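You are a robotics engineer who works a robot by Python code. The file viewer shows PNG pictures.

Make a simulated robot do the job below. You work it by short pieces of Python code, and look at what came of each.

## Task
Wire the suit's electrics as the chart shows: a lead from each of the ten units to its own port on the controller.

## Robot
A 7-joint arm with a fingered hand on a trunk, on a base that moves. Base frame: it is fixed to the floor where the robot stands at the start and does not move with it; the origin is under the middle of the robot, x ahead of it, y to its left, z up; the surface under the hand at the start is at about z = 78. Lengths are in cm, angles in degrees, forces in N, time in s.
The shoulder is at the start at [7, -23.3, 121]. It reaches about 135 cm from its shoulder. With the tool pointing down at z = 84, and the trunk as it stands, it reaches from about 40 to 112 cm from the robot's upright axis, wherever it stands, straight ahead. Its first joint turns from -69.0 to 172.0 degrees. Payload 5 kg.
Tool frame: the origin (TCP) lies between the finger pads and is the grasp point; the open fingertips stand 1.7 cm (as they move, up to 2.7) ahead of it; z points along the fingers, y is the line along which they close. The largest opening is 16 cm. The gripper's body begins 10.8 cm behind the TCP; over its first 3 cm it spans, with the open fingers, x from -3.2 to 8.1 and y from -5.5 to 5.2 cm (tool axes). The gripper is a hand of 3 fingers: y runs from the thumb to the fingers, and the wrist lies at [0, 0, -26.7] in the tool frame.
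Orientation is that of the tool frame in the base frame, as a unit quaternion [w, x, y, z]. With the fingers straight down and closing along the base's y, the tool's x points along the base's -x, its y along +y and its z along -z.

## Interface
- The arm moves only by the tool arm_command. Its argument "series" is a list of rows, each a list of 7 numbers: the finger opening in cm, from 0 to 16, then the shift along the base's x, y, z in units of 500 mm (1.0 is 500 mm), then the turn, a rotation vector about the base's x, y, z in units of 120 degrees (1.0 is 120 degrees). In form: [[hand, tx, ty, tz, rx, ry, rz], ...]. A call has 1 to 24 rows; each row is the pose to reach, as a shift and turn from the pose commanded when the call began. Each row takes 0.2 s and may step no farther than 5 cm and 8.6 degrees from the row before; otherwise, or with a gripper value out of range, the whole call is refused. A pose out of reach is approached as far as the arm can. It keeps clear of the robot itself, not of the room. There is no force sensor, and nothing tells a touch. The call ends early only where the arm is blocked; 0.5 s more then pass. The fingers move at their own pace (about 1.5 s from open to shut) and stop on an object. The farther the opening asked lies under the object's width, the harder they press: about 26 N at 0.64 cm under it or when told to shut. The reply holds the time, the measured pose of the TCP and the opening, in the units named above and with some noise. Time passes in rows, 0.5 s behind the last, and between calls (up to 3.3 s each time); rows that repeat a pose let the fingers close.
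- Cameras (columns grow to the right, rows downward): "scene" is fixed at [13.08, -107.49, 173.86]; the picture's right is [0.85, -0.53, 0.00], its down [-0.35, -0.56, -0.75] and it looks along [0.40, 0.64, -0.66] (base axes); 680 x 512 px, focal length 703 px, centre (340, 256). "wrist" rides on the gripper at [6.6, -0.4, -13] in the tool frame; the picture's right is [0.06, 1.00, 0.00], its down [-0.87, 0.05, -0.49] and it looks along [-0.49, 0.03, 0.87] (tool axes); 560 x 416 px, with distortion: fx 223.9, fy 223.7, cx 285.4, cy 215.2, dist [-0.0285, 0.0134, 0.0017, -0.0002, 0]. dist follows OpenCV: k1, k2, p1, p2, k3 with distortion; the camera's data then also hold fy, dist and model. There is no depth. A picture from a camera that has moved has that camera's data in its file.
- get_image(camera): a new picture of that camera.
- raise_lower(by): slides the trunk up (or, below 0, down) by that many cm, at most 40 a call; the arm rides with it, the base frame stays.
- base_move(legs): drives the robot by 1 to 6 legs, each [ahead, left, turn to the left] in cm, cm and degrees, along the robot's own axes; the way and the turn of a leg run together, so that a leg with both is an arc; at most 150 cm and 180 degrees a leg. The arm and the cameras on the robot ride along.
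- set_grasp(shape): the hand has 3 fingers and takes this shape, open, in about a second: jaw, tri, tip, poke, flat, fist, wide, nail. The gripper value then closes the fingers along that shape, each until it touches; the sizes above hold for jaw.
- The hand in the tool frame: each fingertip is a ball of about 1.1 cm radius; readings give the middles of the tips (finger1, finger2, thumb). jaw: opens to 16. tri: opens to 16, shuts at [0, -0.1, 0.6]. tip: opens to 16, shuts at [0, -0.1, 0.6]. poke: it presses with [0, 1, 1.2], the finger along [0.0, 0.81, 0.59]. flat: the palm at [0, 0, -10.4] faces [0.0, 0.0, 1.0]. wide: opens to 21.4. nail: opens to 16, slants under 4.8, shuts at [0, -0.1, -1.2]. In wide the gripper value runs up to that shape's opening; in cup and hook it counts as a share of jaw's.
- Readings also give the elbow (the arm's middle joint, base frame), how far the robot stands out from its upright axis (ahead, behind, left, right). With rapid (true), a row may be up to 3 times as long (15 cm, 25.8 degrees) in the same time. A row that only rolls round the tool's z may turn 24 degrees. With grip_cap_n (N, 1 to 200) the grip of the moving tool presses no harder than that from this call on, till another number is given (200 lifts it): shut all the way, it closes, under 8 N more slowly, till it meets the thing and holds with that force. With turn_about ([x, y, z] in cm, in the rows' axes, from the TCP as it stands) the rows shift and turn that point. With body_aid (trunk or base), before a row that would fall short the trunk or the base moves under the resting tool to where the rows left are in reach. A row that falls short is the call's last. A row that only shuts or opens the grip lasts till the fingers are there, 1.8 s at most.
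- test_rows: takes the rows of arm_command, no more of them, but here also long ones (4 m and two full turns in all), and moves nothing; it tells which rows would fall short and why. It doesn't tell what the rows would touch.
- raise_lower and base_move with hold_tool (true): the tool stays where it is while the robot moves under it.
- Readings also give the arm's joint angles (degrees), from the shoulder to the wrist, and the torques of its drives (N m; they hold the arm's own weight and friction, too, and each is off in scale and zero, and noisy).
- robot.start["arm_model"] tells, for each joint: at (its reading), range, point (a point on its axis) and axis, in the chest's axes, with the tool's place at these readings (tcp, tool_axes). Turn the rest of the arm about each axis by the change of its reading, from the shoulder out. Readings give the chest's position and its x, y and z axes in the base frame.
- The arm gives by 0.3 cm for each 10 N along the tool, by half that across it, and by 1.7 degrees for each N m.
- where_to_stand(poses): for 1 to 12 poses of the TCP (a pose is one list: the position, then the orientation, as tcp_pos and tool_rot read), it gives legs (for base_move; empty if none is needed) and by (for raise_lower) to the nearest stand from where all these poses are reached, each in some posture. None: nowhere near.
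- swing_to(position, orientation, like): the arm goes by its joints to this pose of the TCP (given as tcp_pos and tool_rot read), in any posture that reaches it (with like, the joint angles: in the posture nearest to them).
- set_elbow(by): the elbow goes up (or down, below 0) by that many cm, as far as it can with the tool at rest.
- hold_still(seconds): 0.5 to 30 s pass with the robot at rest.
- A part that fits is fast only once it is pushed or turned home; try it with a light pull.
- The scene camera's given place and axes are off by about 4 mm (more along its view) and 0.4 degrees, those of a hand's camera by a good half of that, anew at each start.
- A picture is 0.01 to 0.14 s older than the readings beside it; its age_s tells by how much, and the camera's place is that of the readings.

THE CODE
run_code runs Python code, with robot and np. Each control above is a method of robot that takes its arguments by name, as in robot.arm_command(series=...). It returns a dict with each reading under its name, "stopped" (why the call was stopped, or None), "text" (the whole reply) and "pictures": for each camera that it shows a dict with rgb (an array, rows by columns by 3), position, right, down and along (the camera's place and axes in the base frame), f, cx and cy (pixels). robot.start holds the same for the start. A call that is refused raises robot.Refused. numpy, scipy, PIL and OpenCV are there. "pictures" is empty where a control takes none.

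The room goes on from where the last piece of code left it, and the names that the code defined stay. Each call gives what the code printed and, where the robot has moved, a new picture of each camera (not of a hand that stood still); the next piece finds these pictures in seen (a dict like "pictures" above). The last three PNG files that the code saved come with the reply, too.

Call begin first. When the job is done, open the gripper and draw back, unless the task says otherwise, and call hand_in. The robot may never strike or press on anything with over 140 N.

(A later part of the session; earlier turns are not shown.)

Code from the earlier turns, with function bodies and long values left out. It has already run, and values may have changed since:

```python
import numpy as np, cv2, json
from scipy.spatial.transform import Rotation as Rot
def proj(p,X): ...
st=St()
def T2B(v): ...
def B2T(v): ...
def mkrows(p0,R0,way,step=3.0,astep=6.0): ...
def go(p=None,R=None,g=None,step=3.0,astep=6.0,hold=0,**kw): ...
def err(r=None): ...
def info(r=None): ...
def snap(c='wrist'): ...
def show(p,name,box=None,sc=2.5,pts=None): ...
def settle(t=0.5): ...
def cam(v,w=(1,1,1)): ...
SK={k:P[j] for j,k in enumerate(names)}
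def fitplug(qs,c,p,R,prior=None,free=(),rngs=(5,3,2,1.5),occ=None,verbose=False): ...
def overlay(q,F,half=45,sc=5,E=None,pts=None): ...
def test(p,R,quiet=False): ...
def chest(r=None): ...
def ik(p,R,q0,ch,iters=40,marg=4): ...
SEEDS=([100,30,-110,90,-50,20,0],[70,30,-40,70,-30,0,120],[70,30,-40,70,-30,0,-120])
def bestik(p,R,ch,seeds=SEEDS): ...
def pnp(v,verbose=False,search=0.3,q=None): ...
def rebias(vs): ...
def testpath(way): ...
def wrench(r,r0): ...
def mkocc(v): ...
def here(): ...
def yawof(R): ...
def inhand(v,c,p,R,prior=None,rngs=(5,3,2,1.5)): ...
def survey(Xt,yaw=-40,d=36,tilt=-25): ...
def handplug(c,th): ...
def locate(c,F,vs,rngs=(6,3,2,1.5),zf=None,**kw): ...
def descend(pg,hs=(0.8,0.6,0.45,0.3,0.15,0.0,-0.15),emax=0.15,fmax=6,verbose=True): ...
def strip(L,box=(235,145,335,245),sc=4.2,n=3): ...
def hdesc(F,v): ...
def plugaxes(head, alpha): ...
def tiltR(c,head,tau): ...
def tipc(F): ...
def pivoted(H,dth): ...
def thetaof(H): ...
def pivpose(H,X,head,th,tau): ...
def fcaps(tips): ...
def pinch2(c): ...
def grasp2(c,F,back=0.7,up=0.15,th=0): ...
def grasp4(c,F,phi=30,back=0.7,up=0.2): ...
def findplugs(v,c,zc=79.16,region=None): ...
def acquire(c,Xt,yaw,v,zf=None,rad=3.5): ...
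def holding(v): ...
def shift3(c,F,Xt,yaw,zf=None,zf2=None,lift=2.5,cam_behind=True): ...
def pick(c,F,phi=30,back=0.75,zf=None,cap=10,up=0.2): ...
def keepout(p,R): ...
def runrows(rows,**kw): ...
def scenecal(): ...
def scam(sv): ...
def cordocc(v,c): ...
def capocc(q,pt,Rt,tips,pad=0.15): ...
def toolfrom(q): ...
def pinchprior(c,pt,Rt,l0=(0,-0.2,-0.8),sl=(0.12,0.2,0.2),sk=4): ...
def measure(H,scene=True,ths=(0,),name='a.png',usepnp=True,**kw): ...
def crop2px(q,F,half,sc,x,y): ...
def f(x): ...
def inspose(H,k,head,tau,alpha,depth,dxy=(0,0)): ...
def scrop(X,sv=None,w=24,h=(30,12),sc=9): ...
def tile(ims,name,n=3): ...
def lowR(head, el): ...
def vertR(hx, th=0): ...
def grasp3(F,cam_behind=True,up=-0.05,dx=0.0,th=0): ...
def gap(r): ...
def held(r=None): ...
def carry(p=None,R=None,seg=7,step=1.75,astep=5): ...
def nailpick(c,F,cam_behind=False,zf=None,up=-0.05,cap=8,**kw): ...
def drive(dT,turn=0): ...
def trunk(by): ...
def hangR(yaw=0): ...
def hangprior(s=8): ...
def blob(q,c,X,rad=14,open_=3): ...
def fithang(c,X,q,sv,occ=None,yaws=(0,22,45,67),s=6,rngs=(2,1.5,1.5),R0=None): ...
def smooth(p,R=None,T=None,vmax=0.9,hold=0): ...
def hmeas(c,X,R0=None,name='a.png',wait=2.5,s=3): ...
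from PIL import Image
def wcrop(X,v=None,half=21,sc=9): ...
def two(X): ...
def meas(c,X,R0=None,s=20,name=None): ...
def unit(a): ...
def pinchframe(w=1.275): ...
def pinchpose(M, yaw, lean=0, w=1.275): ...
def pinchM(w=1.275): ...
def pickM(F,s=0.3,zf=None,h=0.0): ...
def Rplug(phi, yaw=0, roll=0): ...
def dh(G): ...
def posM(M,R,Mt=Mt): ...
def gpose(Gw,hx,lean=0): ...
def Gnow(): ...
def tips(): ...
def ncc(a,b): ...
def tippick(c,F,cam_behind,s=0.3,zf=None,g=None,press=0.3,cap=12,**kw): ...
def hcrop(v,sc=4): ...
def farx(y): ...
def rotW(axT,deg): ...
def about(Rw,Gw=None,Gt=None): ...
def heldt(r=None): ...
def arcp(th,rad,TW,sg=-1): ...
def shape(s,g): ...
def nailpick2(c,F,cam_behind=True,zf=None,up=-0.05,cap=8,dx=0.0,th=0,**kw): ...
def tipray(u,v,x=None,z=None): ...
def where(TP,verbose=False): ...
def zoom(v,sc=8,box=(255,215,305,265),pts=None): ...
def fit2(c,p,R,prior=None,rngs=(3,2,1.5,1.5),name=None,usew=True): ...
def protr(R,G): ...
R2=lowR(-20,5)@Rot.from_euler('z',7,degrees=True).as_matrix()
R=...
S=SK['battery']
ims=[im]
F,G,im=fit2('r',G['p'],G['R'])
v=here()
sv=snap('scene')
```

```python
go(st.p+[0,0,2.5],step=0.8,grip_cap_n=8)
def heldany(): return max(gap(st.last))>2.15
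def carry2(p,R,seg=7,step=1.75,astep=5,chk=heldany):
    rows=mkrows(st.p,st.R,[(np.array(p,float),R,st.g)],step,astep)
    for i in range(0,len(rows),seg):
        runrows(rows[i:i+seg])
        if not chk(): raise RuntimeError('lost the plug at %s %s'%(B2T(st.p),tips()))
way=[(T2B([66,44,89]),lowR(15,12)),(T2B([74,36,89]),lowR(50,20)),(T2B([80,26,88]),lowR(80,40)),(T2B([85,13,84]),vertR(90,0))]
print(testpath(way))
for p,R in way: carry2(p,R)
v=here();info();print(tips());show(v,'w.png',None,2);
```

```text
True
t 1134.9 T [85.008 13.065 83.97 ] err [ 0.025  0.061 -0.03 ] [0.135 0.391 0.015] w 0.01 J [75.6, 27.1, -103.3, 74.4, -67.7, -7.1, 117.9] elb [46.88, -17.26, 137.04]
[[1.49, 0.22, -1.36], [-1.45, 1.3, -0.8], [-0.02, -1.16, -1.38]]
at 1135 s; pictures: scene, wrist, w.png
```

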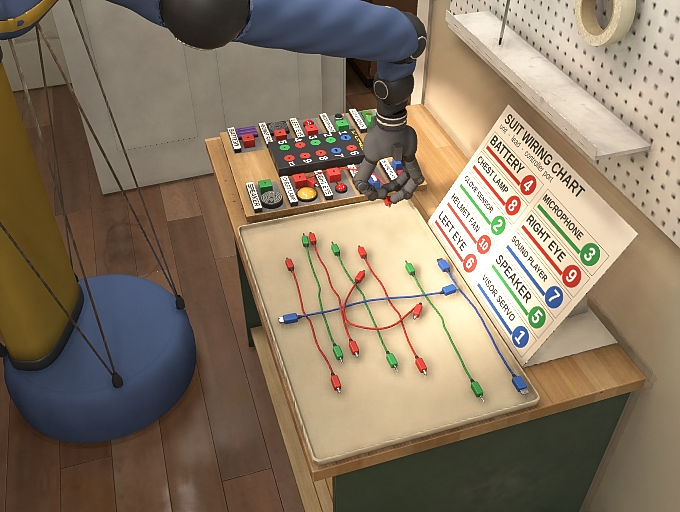

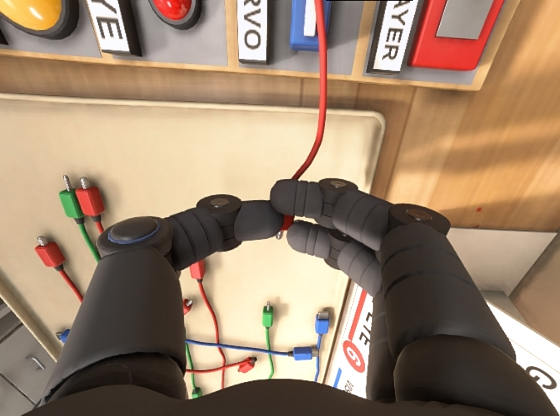

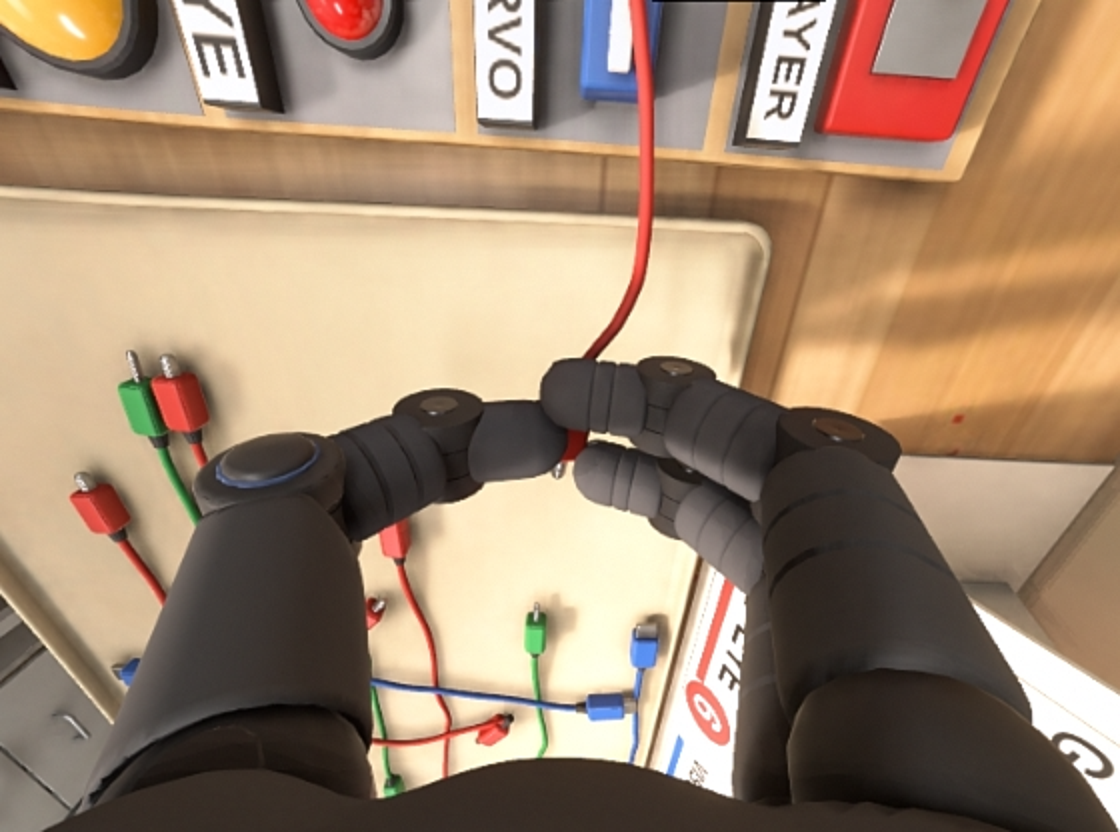

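```python
go(T2B([84,9,81]),step=1.2);go(T2B([84,8.5,79.45]),step=0.5);go(g=2.6,hold=3);go(st.p+[0,0,9],step=1.5)
shape('jaw',1.3);go(g=1.3,hold=4);print(tips());v=here();sv=snap('scene')
a=scrop(st.p+[0,0,4],sv,w=40,h=(40,40),sc=7)
shape('tip',1.3);go(g=1.3,hold=4);print(tips());v2=here();b=scrop(st.p+[0,0,4],None,w=40,h=(40,40),sc=7)
shape('tri',1.3);go(g=1.3,hold=4);print(tips());v3=here();c=scrop(st.p+[0,0,4],None,w=40,h=(40,40),sc=7)
tile([a[:480,40:520],b[:480,40:520],c[:480,40:520]]+[show(x,None,(165,100,405,340),2) for x in (v,v2,v3)],'a.png',3)
```

```text
[[1.59, 1.77, 0.68], [-1.5, 1.68, 0.56], [-0.03, -1.82, 0.47]]
[[1.52, 1.64, 0.56], [-1.47, 1.65, 0.59], [0.03, -1.85, 0.55]]
[[1.46, 1.68, 0.6], [-1.5, 1.68, 0.59], [0.04, -1.8, 0.52]]
at 1159 s; pictures: scene, wrist, a.png
```

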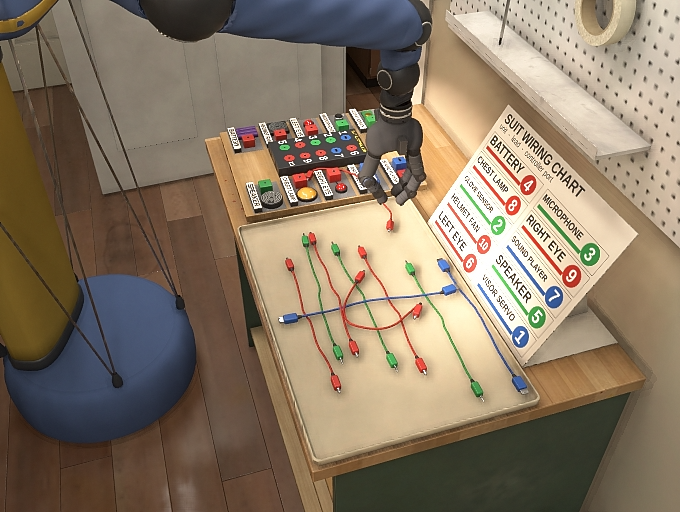

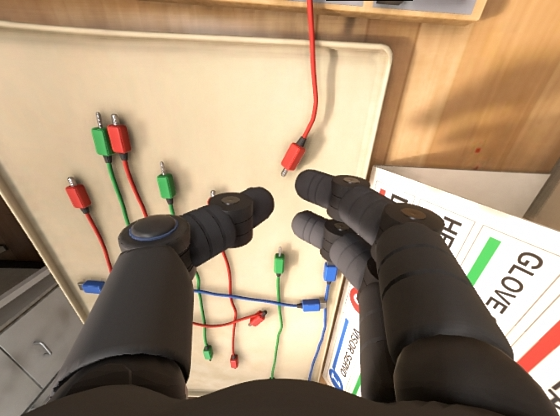

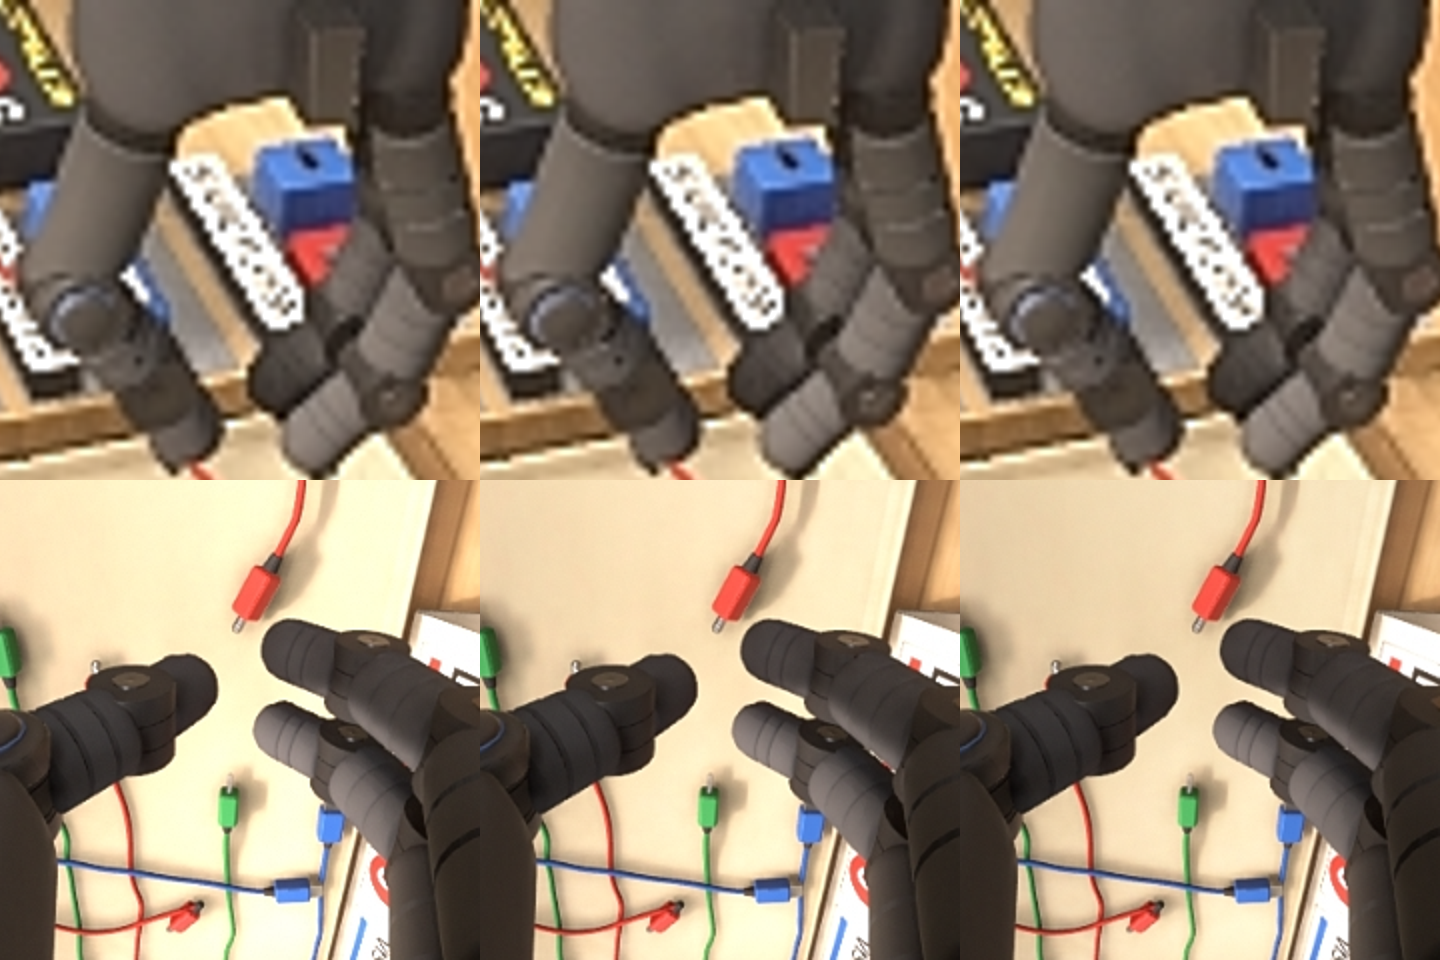

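```python
go(st.p+[0,0,-3],g=2.2);v=here();Fp=acquire('r',np.array([84,8.5]),245,v)
L=tippick('r',Fp,True,s=0.1)
flat=lambda p,R:np.array([(p[2]-1.1)/0.05,R[2,2]/0.03])
G=inhand(L[-1],'r',np.array([-0.1,-0.1,1.1]),Rplug(-90),prior=flat);print(dh(G))
go(st.p+[0,0,1.3],step=0.5)
p,R=gpose(T2B([farx(13.5),13.5,81.9]),91.1);go(p,R,step=1.2,astep=4);v=here();L.append(v);print(tips())
G=inhand(v,'r',G['p'],Rplug(-90),prior=flat);print(dh(G))
q=pnp(v,True)[0];pt,Rt=toolfrom(q);cw=B2T(pt+Rt@G['p']);print('plug',cw,'rim',farx(cw[1]))
go(st.p+T2B([farx(cw[1])-cw[0],0,0]));r0=st.last
for z in (80.9,80.6,80.3,80.05):
    go(st.p+[0,0,z-Gnow()[2]],step=0.2);L.append(here());print(z,'ez %.2f Fz %.1f'%(err()[0][2],wrench(st.last,r0)[2]),tips())
tile([hcrop(v,3) for v in L],'a.png',4)
```

```text
c [84.661  9.489 79.169] yaw -117.8 pitch 0.4 roll -3.7 n [108] mad 0.32
c [84.691  9.427 79.163] yaw -124.3 pitch 0.3 roll -2.8 n [96] mad 0.48
meas h 0.18 Fz 15.5 [[1.54, 1.47, 0.56], [-1.52, 1.63, 0.65], [0.07, -1.91, 0.46]]
[[1.51, 0.93, 0.74], [-1.46, 0.81, 0.68], [0.0, -1.22, 0.51]]
c [ 0.45 -0.09  1.1 ] ax [-0.99  0.13  0.  ] phi -90 x [0.12 0.91 0.41] tip [-1.56  0.18  1.1 ] n [26] mad 0.09
[[1.56, 0.81, 0.69], [-1.47, 0.68, 0.67], [0.0, -1.22, 0.51]]
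c [0.84 0.08 1.1 ] ax [-0.99 -0.12 -0.  ] phi -90 x [-0.04  0.35  0.93] tip [-1.17 -0.16  1.1 ] n [14] mad 0.17
plug [92.104 14.329 81.378] rim 91.91274433794344
80.9 ez 0.60 Fz 17.1 [[1.45, 0.79, 0.62], [-1.46, 0.68, 0.62], [0.0, -1.11, 0.41]]
80.6 ez 0.98 Fz 22.7 [[1.45, 0.79, 0.62], [-1.48, 0.74, 0.5], [0.0, -1.11, 0.41]]
STOP None err 1.2738299659931271
time: 1176.2
tcp_pos: [92.26, -11.66, 82.13]
tool_rot: [0.017, 0.788, 0.616, 0.014]
grip_width: 0.0
shape: tri
fingertips: [[1.45, 0.79, 0.62], [-1.48, 0.74, 0.5], [0.0, -1.11, 0.41]]
joint angles: [75.0, 20.7, -104.5, 61.9, -63.5, -4.4, 111.1]
joint torques: [29.0, 6.07, 5.93, 0.0, 0.52, 0.32, 0.18]
elbow: [52.09, -13.72, 135.86]
joints allow a turn about the tool's z of: [70.0, -300.0]
trunk travel left (down, up): [-90.0, 4.0]
robot x, y, heading: [26.62, 52.27, -35.0]
stands out: [97.1, 28.0, 28.0, 49.7]
chest position: [26.81, 51.95, 150.79]
chest axes: [[0.8187, -0.5742, -0.0028], [0.5742, 0.8187, 0.0025], [0.0008, -0.0037, 1.0]]
Traceback (most recent call last):
  File "code129", line 12, in <module>
    go(st.p+[0,0,z-Gnow()[2]],step=0.2);L.append(here());print(z,'ez %.2f Fz %.1f'%(err()[0][2],wrench(st.last,r0)[2]),tips())
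    ~~^^^^^^^^^^^^^^^^^^^^^^^^^^^^^^^^^
  File "code3", line 46, in go
    return runrows(rows,**kw)
  File "code55", line 17, in runrows
    return _runrows(rows,**kw)
  File "code3", line 41, in runrows
    print('STOP',r['stopped'],'err',e); print(r['text']); sync(r); raise RuntimeError('stopped')
                                                                   ^^^^^^^^^^^^^^^^^^^^^^^^^^^^^
RuntimeError: stopped
at 1176 s; pictures: scene, wrist
```

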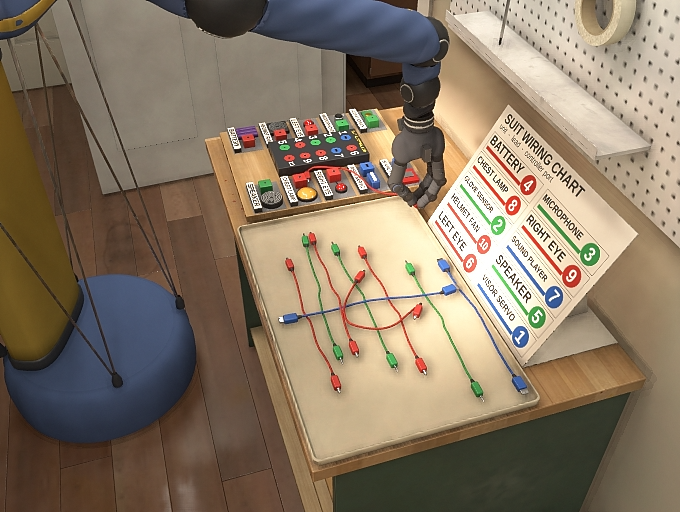

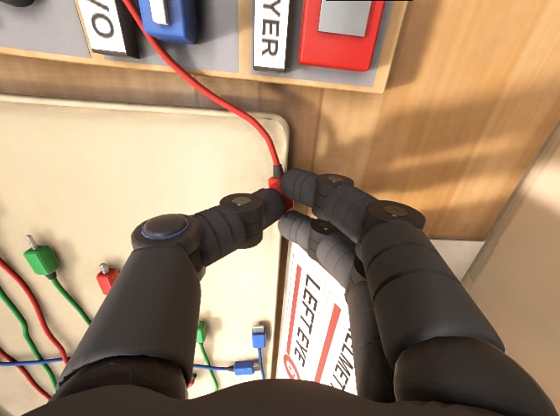

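```python
go(st.p+[0,0,2],step=0.7);v=here();v1=here();rebias([v,v1]);print(tips())
tile([hcrop(x,3) for x in L[:4]]+[hcrop(v,3),scrop(st.p,None,w=18,h=(14,22),sc=10)],'a.png',3)
```

```text
STOP None err 1.4063427747174493
time: 1177.3
tcp_pos: [91.98, -11.51, 82.76]
tool_rot: [0.016, 0.789, 0.615, 0.013]
grip_width: 0.0
shape: tri
fingertips: [[1.61, 0.69, 0.62], [-1.57, 0.65, 0.62], [-0.01, -1.11, 0.44]]
joint angles: [75.4, 21.2, -104.6, 63.4, -63.9, -4.6, 112.1]
joint torques: [54.66, 5.05, 15.28, 0.93, 0.53, 0.43, 0.04]
elbow: [51.62, -14.07, 136.86]
joints allow a turn about the tool's z of: [70.0, -310.0]
trunk travel left (down, up): [-90.0, 4.0]
robot x, y, heading: [26.62, 52.27, -35.1]
stands out: [96.8, 28.0, 28.0, 50.3]
chest position: [27.1, 51.59, 151.11]
chest axes: [[0.8186, -0.5743, -0.0054], [0.5743, 0.8186, 0.003], [0.0027, -0.0055, 1.0]]
Traceback (most recent call last):
  File "code130", line 2, in <module>
    go(st.p+[0,0,2],step=0.7);v=here();v1=here();rebias([v,v1]);print(tips())
    ~~^^^^^^^^^^^^^^^^^^^^^^^
  File "code3", line 46, in go
    return runrows(rows,**kw)
  File "code55", line 17, in runrows
    return _runrows(rows,**kw)
  File "code3", line 41, in runrows
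    print('STOP',r['stopped'],'err',e); print(r['text']); sync(r); raise RuntimeError('stopped')
                                                                   ^^^^^^^^^^^^^^^^^^^^^^^^^^^^^
RuntimeError: stopped
at 1177 s; pictures: scene, wrist
```

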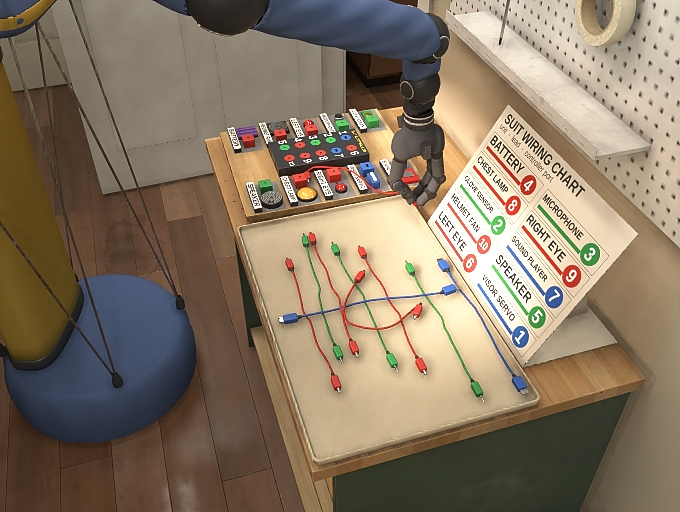

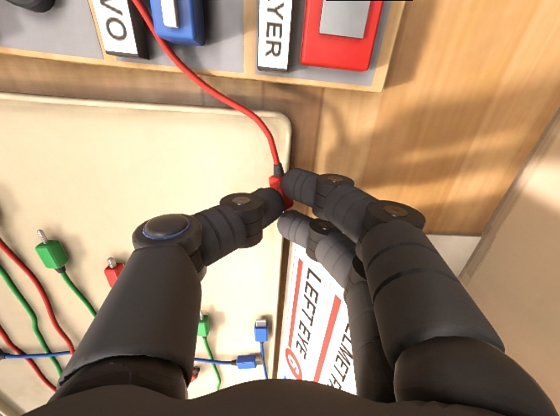

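```python
go(st.p+T2B([-1.5,0,1]),step=0.7);v=here();v1=here();rebias([v,v1]);print(tips())
tile([hcrop(x,3) for x in L[:4]]+[hcrop(v,3),scrop(st.p,None,w=18,h=(14,22),sc=10)],'a.png',3)
```

```text
bias [ 0.133 -0.137  0.096] [-0.062  0.034 -0.013]
[[1.61, 0.69, 0.62], [-1.5, 0.67, 0.63], [-0.02, -1.05, 0.37]]
at 1179 s; pictures: scene, wrist, a.png
```

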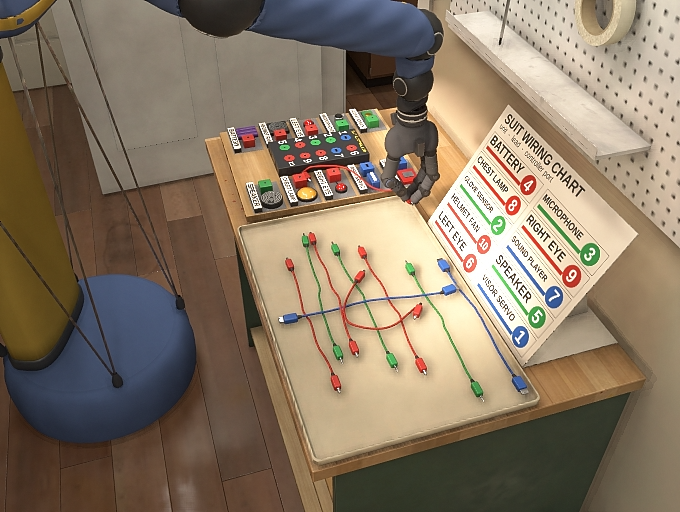

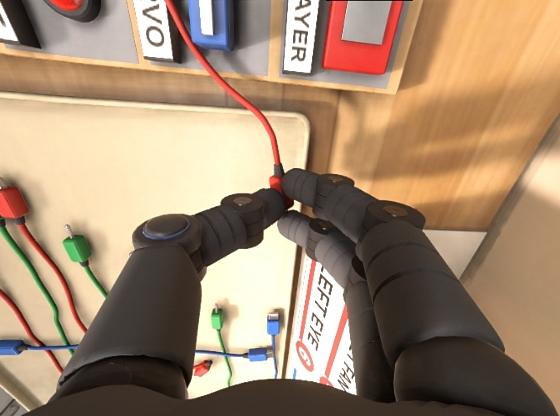

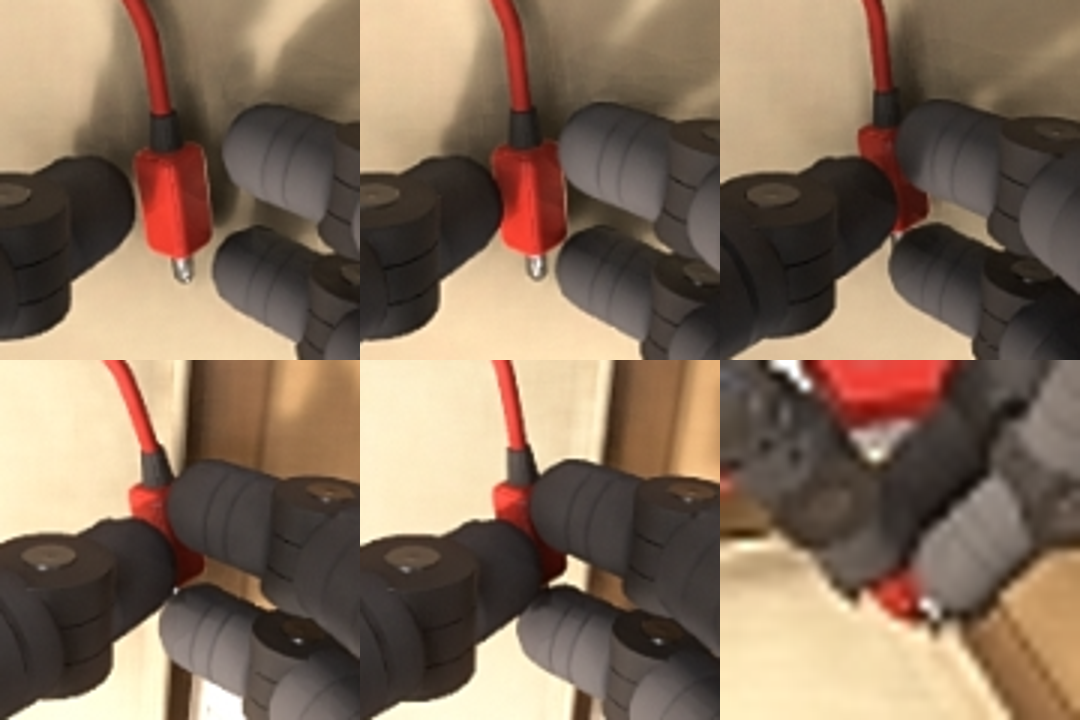

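```python
go(T2B([85.5,9.5,82.5]),vertR(90,0),step=1.2);go(T2B([85.3,9,81.3]),step=0.5);go(g=2.6,hold=4,grip_cap_n=12);go(st.p+T2B([0,-1.5,3]),step=1);settle(1)
v=here();Fp=acquire('r',np.array([85.3,9.3]),275,v)
tile([hcrop(v),overlay(cam(v),Fp,60,4)],'a.png',2)
```

```text
c [85.305  9.503 79.169] yaw -103.3 pitch 0.4 roll -3.7 n [116] mad 0.30
at 1187 s; pictures: scene, wrist, a.png
```

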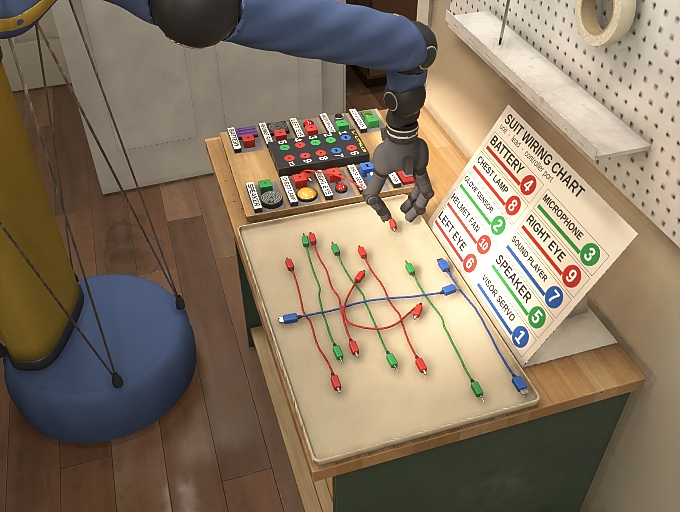

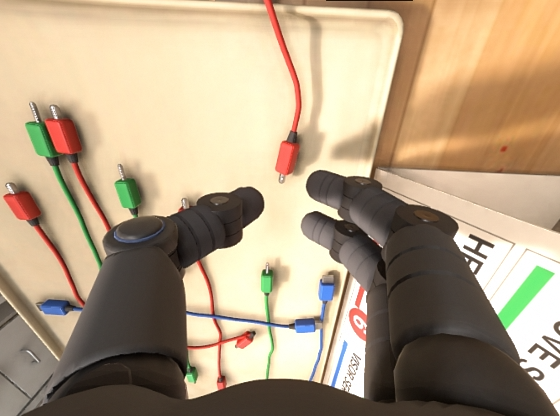

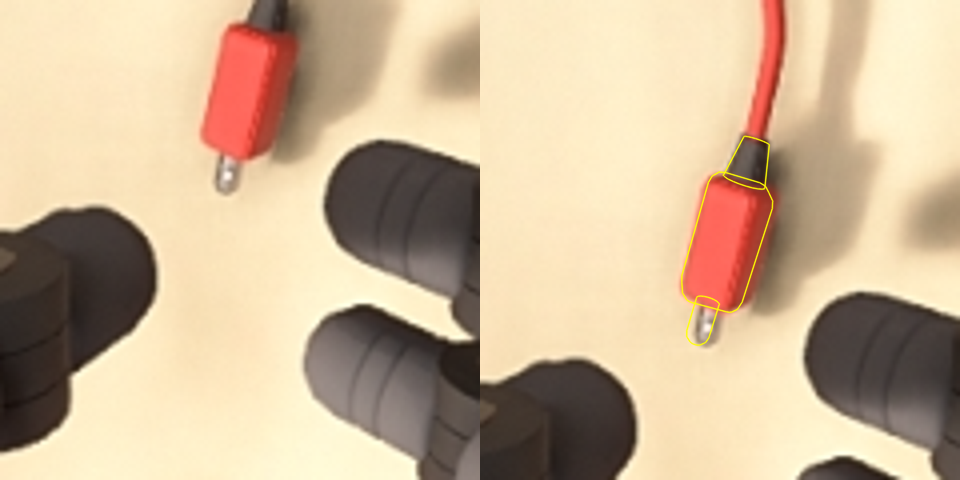

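```python
print(SEEDS)
q0=np.array(st.last['joint angles'])
ch=chest()
def rep(name,X,R,ch=None):
    q,e,m,P=ik(T2B(X),R,q0,ch or chest(),40);b=bestik(T2B(X),R,ch or chest())
    print(name,'local e %.1f m %.0f'%(e,m),q.round(0),'| best',None if b is None else (round(float(b[0])),b[1].round(0)))
for l in (0,20,35,50): rep('far +EY %d'%l,[92,13.5,81],vertR(90,l))
for l in (0,25,50): rep('near -EY %d'%l,[53.4,5,81],vertR(270,l))
for l in (0,15,30): rep('left %d'%l,[76,59.5,74],vertR(90,l))
for hx in (0,45,315): rep('vert %d'%hx,[76,38,86],vertR(hx,0))
```

```text
([100, 30, -110, 90, -50, 20, 0], [70, 30, -40, 70, -30, 0, 120], [70, 30, -40, 70, -30, 0, -120])
far +EY 0 local e 0.0 m 19 [  74.   18. -106.   57.  -65.   -2.  111.] | best (19, array([  74.,   18., -105.,   57.,  -65.,   -2.,  111.]))
far +EY 20 local e 0.0 m 14 [  76.   10. -115.   57.  -70.  -14.  122.] | best (13, array([  76.,   10., -115.,   57.,  -71.,  -15.,  122.]))
far +EY 35 local e 0.0 m 8 [  76.    1. -124.   52.  -76.  -19.  130.] | best (8, array([  76.,    1., -124.,   52.,  -76.,  -19.,  130.]))
far +EY 50 local e 1.5 m 4 [  72.   -9. -135.   40.  -80.  -20.  134.] | best None
near -EY 0 local e 0.0 m 6 [  -4.    5.    7.  111.   16. -109.  139.] | best (24, array([  69.,   57., -107.,  109.,  -60.,  -22.,  -61.]))
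near -EY 25 local e 10.3 m 4 [  10.  -11.   36.  102.    1. -111.  127.] | best (35, array([  67.,   62., -105.,   99.,  -49.,    8.,  -76.]))
near -EY 50 local e 22.8 m 4 [  22.  -10.   53.   89.    0. -111.  121.] | best (39, array([  63.,   60., -106.,   84.,  -45.,   40.,  -86.]))
left 0 local e 0.0 m 13 [  61.   -3. -102.   74.  -71.  -25.  146.] | best (13, array([  61.,   -3., -102.,   74.,  -71.,  -25.,  146.]))
left 15 local e 0.0 m 6 [  66.  -15. -115.   65.  -78.  -20.  157.] | best (6, array([  66.,  -15., -115.,   65.,  -78.,  -20.,  157.]))
left 30 local e 13.2 m 4 [  66.  -19. -128.   54.  -80.  -13.  161.] | best None
vert 0 local e 0.5 m 4 [  12.   -4.  -24.   99.    3. -111.   93.] | best (20, array([  81.,   15., -114.,   95.,  -64.,  -11., -120.]))
vert 45 local e 9.6 m 4 [ 59.  18. -81.  91. -80. -30. 168.] | best (13, array([  91.,    9., -130.,   96.,  -50.,   -3., -159.]))
vert 315 local e 0.5 m 4 [  13.   -3.  -27.   99.    8. -111.  135.] | best (19, array([  80.,   15., -113.,   95.,  -65.,  -11.,  -76.]))
at 1187 s; pictures: none, as the robot has not moved
```

```python
go(st.p+[0,0,5]);shape('nail',2.4)
for g in (2.4,1.9,1.4,0.9,0.5):
    go(g=g,hold=3);print(g,tips(),st.last['grip_width'])
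go(g=1.3,hold=3)
a=scrop(st.p+[0,0,3],None,w=35,h=(30,30),sc=10);v=here()
tile([a[:600,:700],show(v,None,(215,150,355,270),5)],'a.png',2)
```

```text
2.4 [[1.53, 2.27, -1.17], [-1.51, 2.18, -1.18], [-0.03, -2.49, -1.32]] 2.3
1.9 [[1.52, 1.97, -1.2], [-1.48, 2.01, -1.2], [0.01, -2.1, -1.28]] 1.88
1.4 [[1.43, 1.7, -1.19], [-1.52, 1.69, -1.16], [-0.09, -1.72, -1.22]] 1.33
0.9 [[1.51, 1.49, -1.21], [-1.5, 1.58, -1.26], [0.05, -1.58, -1.26]] 0.78
0.5 [[1.5, 1.28, -1.16], [-1.49, 1.32, -1.21], [-0.01, -1.36, -1.26]] 0.45
at 1199 s; pictures: scene, wrist, a.png
```

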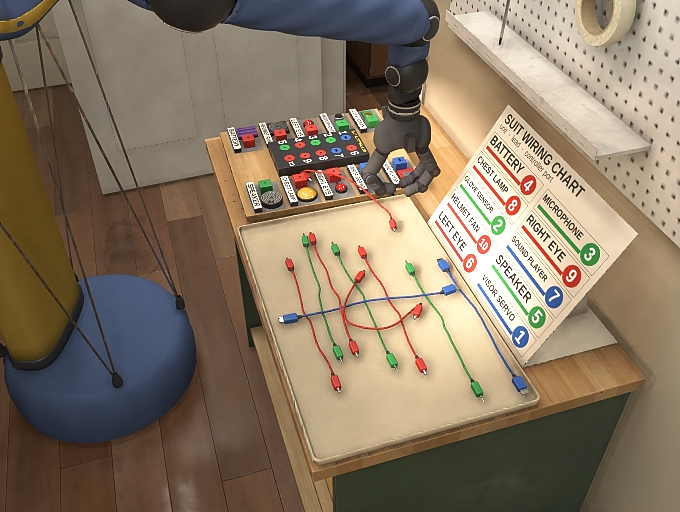

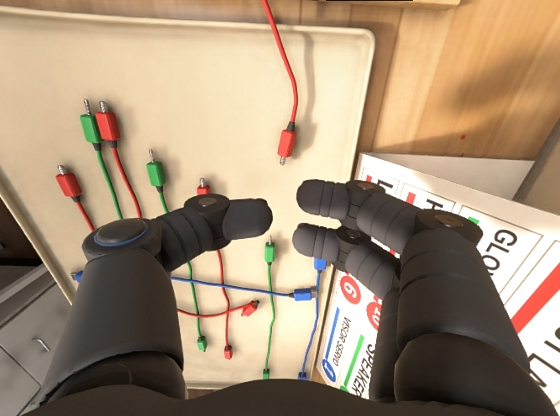

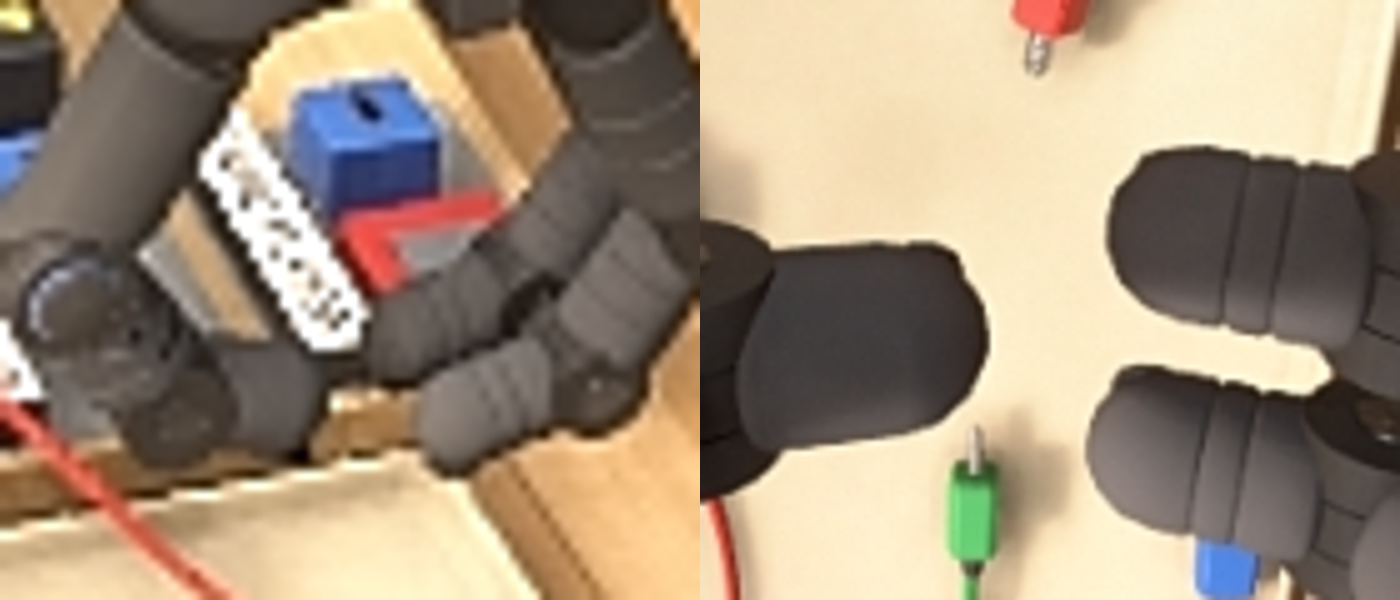

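```python
GTt=np.array([0,-0.09,0.57]);GTn=np.array([0,-0.03,-1.21]);GT=GTn
go(st.p+[0,0,-5],g=2.2);v=here();Fp=acquire('r',np.array([85.3,9.5]),257,v)
L=tippick('r',Fp,True,s=0.1,g=2.1)
settle(1);L.append(here());print(tips())
tile([show(v,None,(225,150,345,270),3) for v in L],'a.png',4)
```

```text
c [85.281  9.534 79.168] yaw -103.3 pitch 0.3 roll -3.3 n [117] mad 0.27
c [85.342  9.367 79.168] yaw -108.6 pitch 0.3 roll -2.6 n [112] mad 0.45
meas h -0.28 Fz 1.2 [[1.48, 1.29, -1.27], [-1.46, 1.31, -1.22], [0.04, -1.67, -1.5]]
[[1.48, 1.29, -1.27], [-1.51, 1.32, -1.2], [-0.01, -1.68, -1.25]]
[[1.48, 1.29, -1.27], [-1.51, 1.32, -1.2], [-0.01, -1.68, -1.25]]
at 1209 s; pictures: scene, wrist, a.png
```

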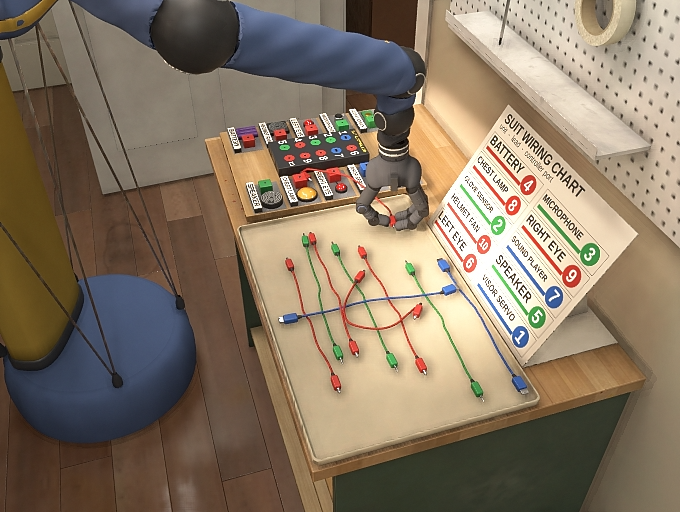

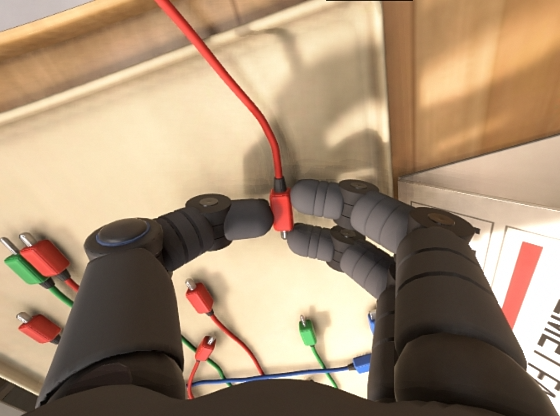

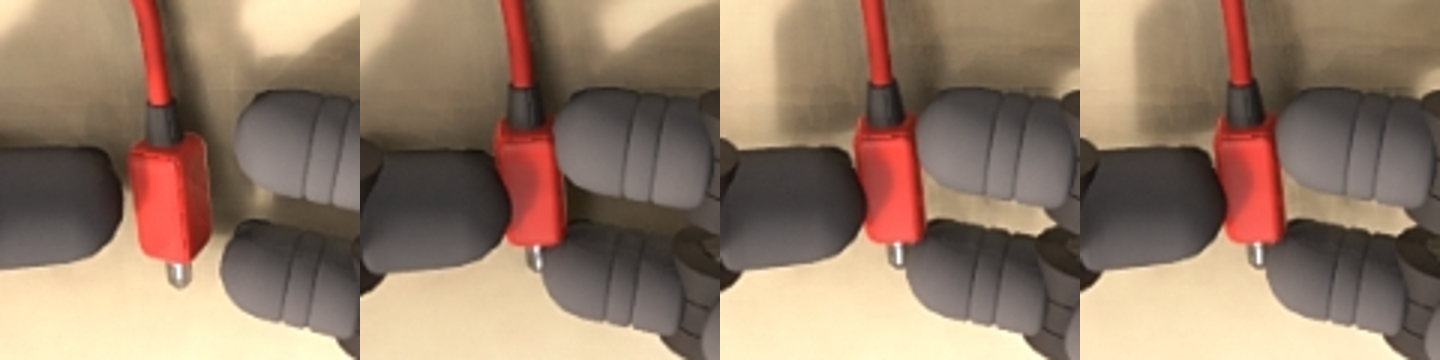

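```python
go(st.p+[0,0,2.2],step=0.6)
p,R=gpose(T2B([farx(14.5),14.5,83.0]),85);go(p,R,step=1.2,astep=4);v=here();L=[v];print(tips())
G=inhand(v,'r',np.array([0.2,-0.1,0.1]),Rplug(-90,-8),prior=lambda p,R:np.array([(p[2]-0.1)/0.15,R[2,2]/0.05]));print(dh(G))
q=pnp(v,True)[0];pt,Rt=toolfrom(q);cw=B2T(pt+Rt@G['p']);aw=B2T(Rt@G['R'][:,2]);print('plug',cw,aw,'rim',farx(cw[1]))
dyaw=(271.1-np.degrees(np.arctan2(aw[1],aw[0]))+180)%360-180;print(dyaw)
p,R=about(rotW([0,0,1],dyaw),Gt=G['p']);go(p+T2B([farx(cw[1])-cw[0],0,0]),R);r0=st.last
for z in (82.2,81.9,81.7,81.5):
    go(st.p+[0,0,z-Gnow()[2]],step=0.3);L.append(here());f=wrench(st.last,r0)[2];print(z,'ez %.2f Fz %.1f'%(err()[0][2],f),tips())
    if f>5: break
tile([show(v,None,(225,150,345,270),3) for v in L],'a.png',4)
```

```text
[[1.54, 1.44, -1.05], [-1.54, 1.39, -1.12], [-0.01, -1.68, -1.25]]
c [-0.12 -0.07 -0.1 ] ax [-0.98  0.17 -0.04] phi -92 x [ 0.17  0.98 -0.1 ] tip [-2.12  0.28 -0.19] n [63] mad 0.11
plug [91.95  14.451 81.834] [ 0.081 -0.995  0.052] rim 91.91043038048832
-3.5398865109159487
82.2 ez -0.01 Fz -0.8 [[1.54, 1.44, -1.05], [-1.54, 1.39, -1.12], [-0.01, -1.68, -1.25]]
81.9 ez -0.12 Fz 1.4 [[1.54, 1.44, -1.05], [-1.54, 1.39, -1.12], [-0.01, -1.68, -1.25]]
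81.7 ez -0.04 Fz -0.3 [[1.54, 1.44, -1.05], [-1.54, 1.39, -1.12], [-0.01, -1.68, -1.25]]
81.5 ez -0.08 Fz -1.6 [[1.54, 1.44, -1.05], [-1.54, 1.39, -1.12], [-0.01, -1.68, -1.25]]
at 1218 s; pictures: scene, wrist, a.png
```

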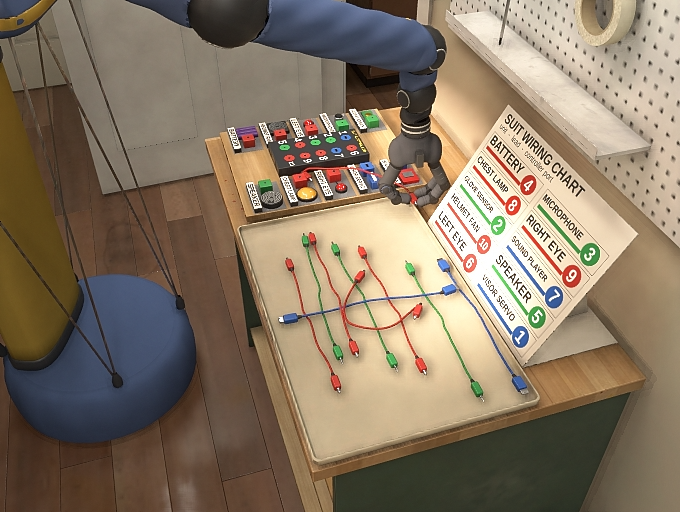

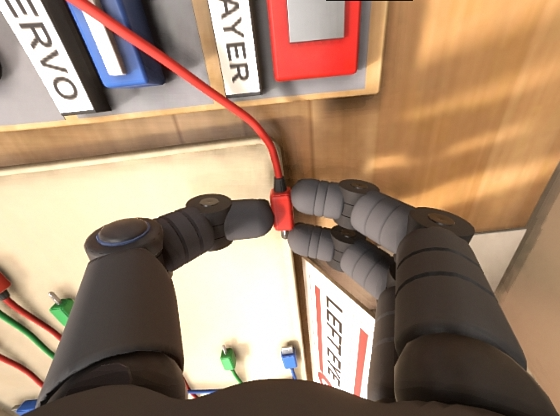

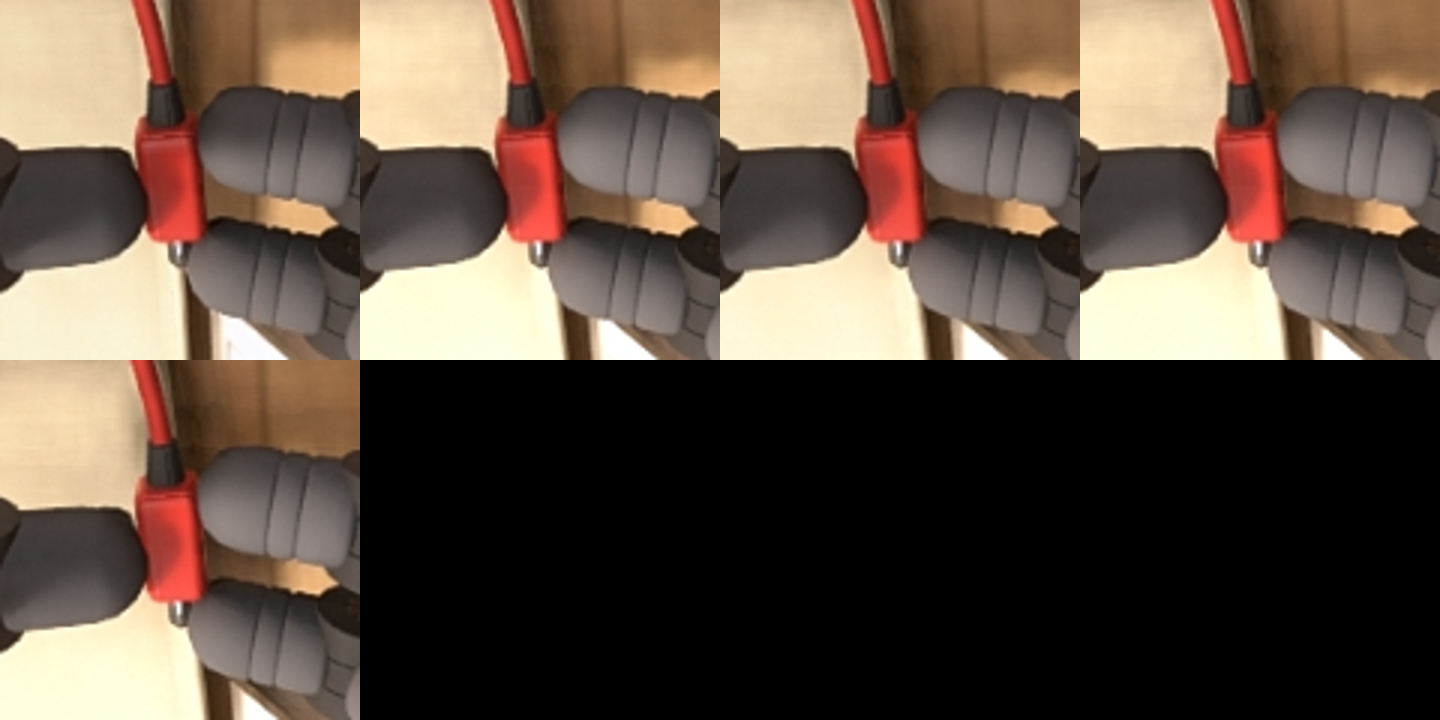

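```python
L=[]
for z in (81.25,81.0,80.75,80.5,80.25,80.0):
    go(st.p+[0,0,z-Gnow()[2]],step=0.3);L.append(here());f=wrench(st.last,r0)[2];print(z,'ez %.2f Fz %.1f'%(err()[0][2],f),tips())
    if f>9: break
tile([show(v,None,(225,150,345,270),4) for v in L],'a.png',3)
```

```text
81.25 ez -0.20 Fz 1.1 [[1.54, 1.44, -1.05], [-1.54, 1.39, -1.12], [-0.03, -1.71, -1.37]]
81.0 ez 0.03 Fz 0.9 [[1.54, 1.44, -1.05], [-1.54, 1.39, -1.12], [-0.03, -1.71, -1.37]]
80.75 ez 0.02 Fz -0.1 [[1.54, 1.44, -1.05], [-1.54, 1.39, -1.12], [-0.03, -1.71, -1.37]]
80.5 ez 0.03 Fz 2.7 [[1.54, 1.44, -1.05], [-1.54, 1.39, -1.12], [-0.03, -1.71, -1.37]]
80.25 ez -0.06 Fz 1.5 [[1.46, 1.3, -1.29], [-1.54, 1.39, -1.12], [0.0, -1.62, -1.39]]
80.0 ez 0.14 Fz 4.0 [[1.5, 1.21, -1.15], [-1.53, 1.44, -1.21], [0.0, -1.62, -1.39]]
at 1224 s; pictures: scene, wrist, a.png
```

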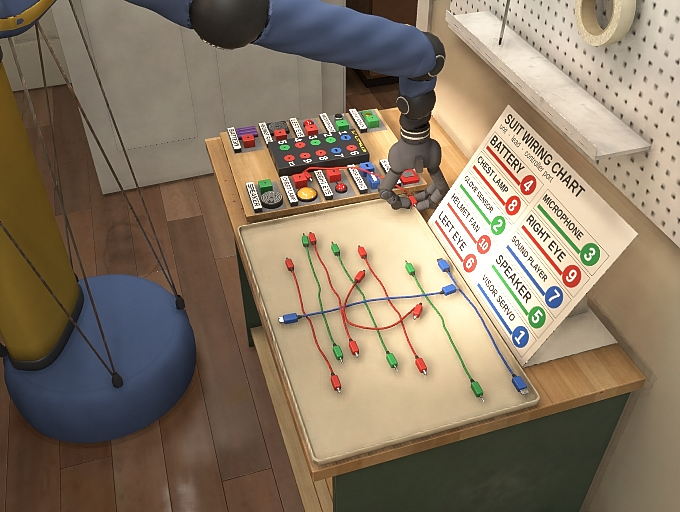

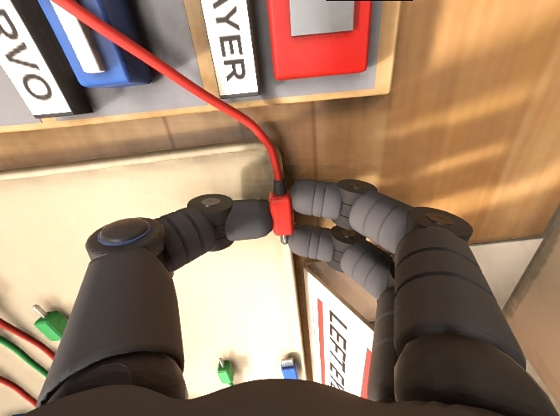

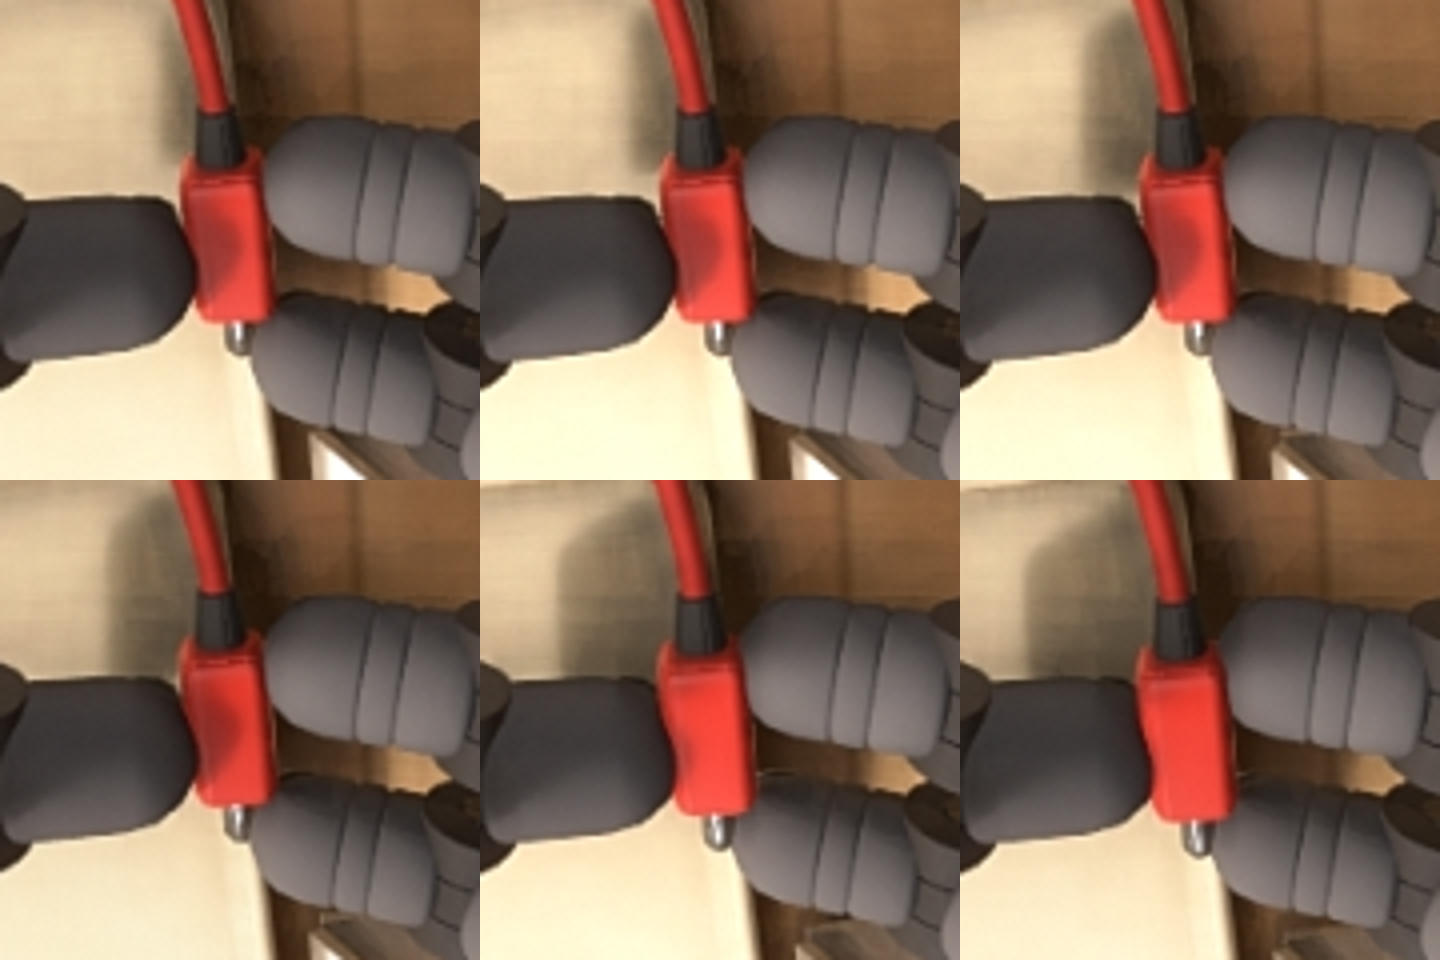

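```python
L=[];Gw=Gnow();Gw[2]=80.15;R0=st.R.copy()
for a in (9,18,27,35):
    R=rotW([1,0,0],-a)@R0;go(Gw-R@GT,R,astep=3);L.append(here());print(a,'ez %.2f'%err()[0][2],wrench(st.last,r0).round(1),tips())
    if not heldt(): break
G=inhand(L[-1],'r',np.array([0,-0.1,-1.3]),Rplug(-55,-5));print(dh(G))
tile([show(v,None,(225,150,345,270),4) for v in L]+[overlay(G['q'],G,60,4),scrop(Gnow(),None,w=24,h=(24,24),sc=10)],'a.png',3)
```

```text
9 ez -0.06 [0.7 1.3 1.5] [[1.48, 1.31, -1.15], [-1.51, 1.42, -1.12], [0.0, -1.62, -1.39]]
18 ez -0.03 [-0.8  0.7  2.4] [[1.41, 1.25, -1.19], [-1.54, 1.3, -1.18], [0.0, -1.62, -1.39]]
27 ez -0.08 [-0.1 -0.   0.4] [[1.41, 1.25, -1.19], [-1.49, 1.22, -1.16], [0.0, -1.62, -1.36]]
35 ez -0.08 [ 1.4  0.4 -1.6] [[1.41, 1.25, -1.19], [-1.5, 1.32, -1.1], [0.0, -1.62, -1.36]]
c [ 0.25 -0.12 -1.75] ax [-0.88  0.15  0.45] phi -63 x [ 0.07  0.98 -0.2 ] tip [-1.53  0.19 -0.84] n [53] mad 0.15
at 1230 s; pictures: scene, wrist, a.png
```

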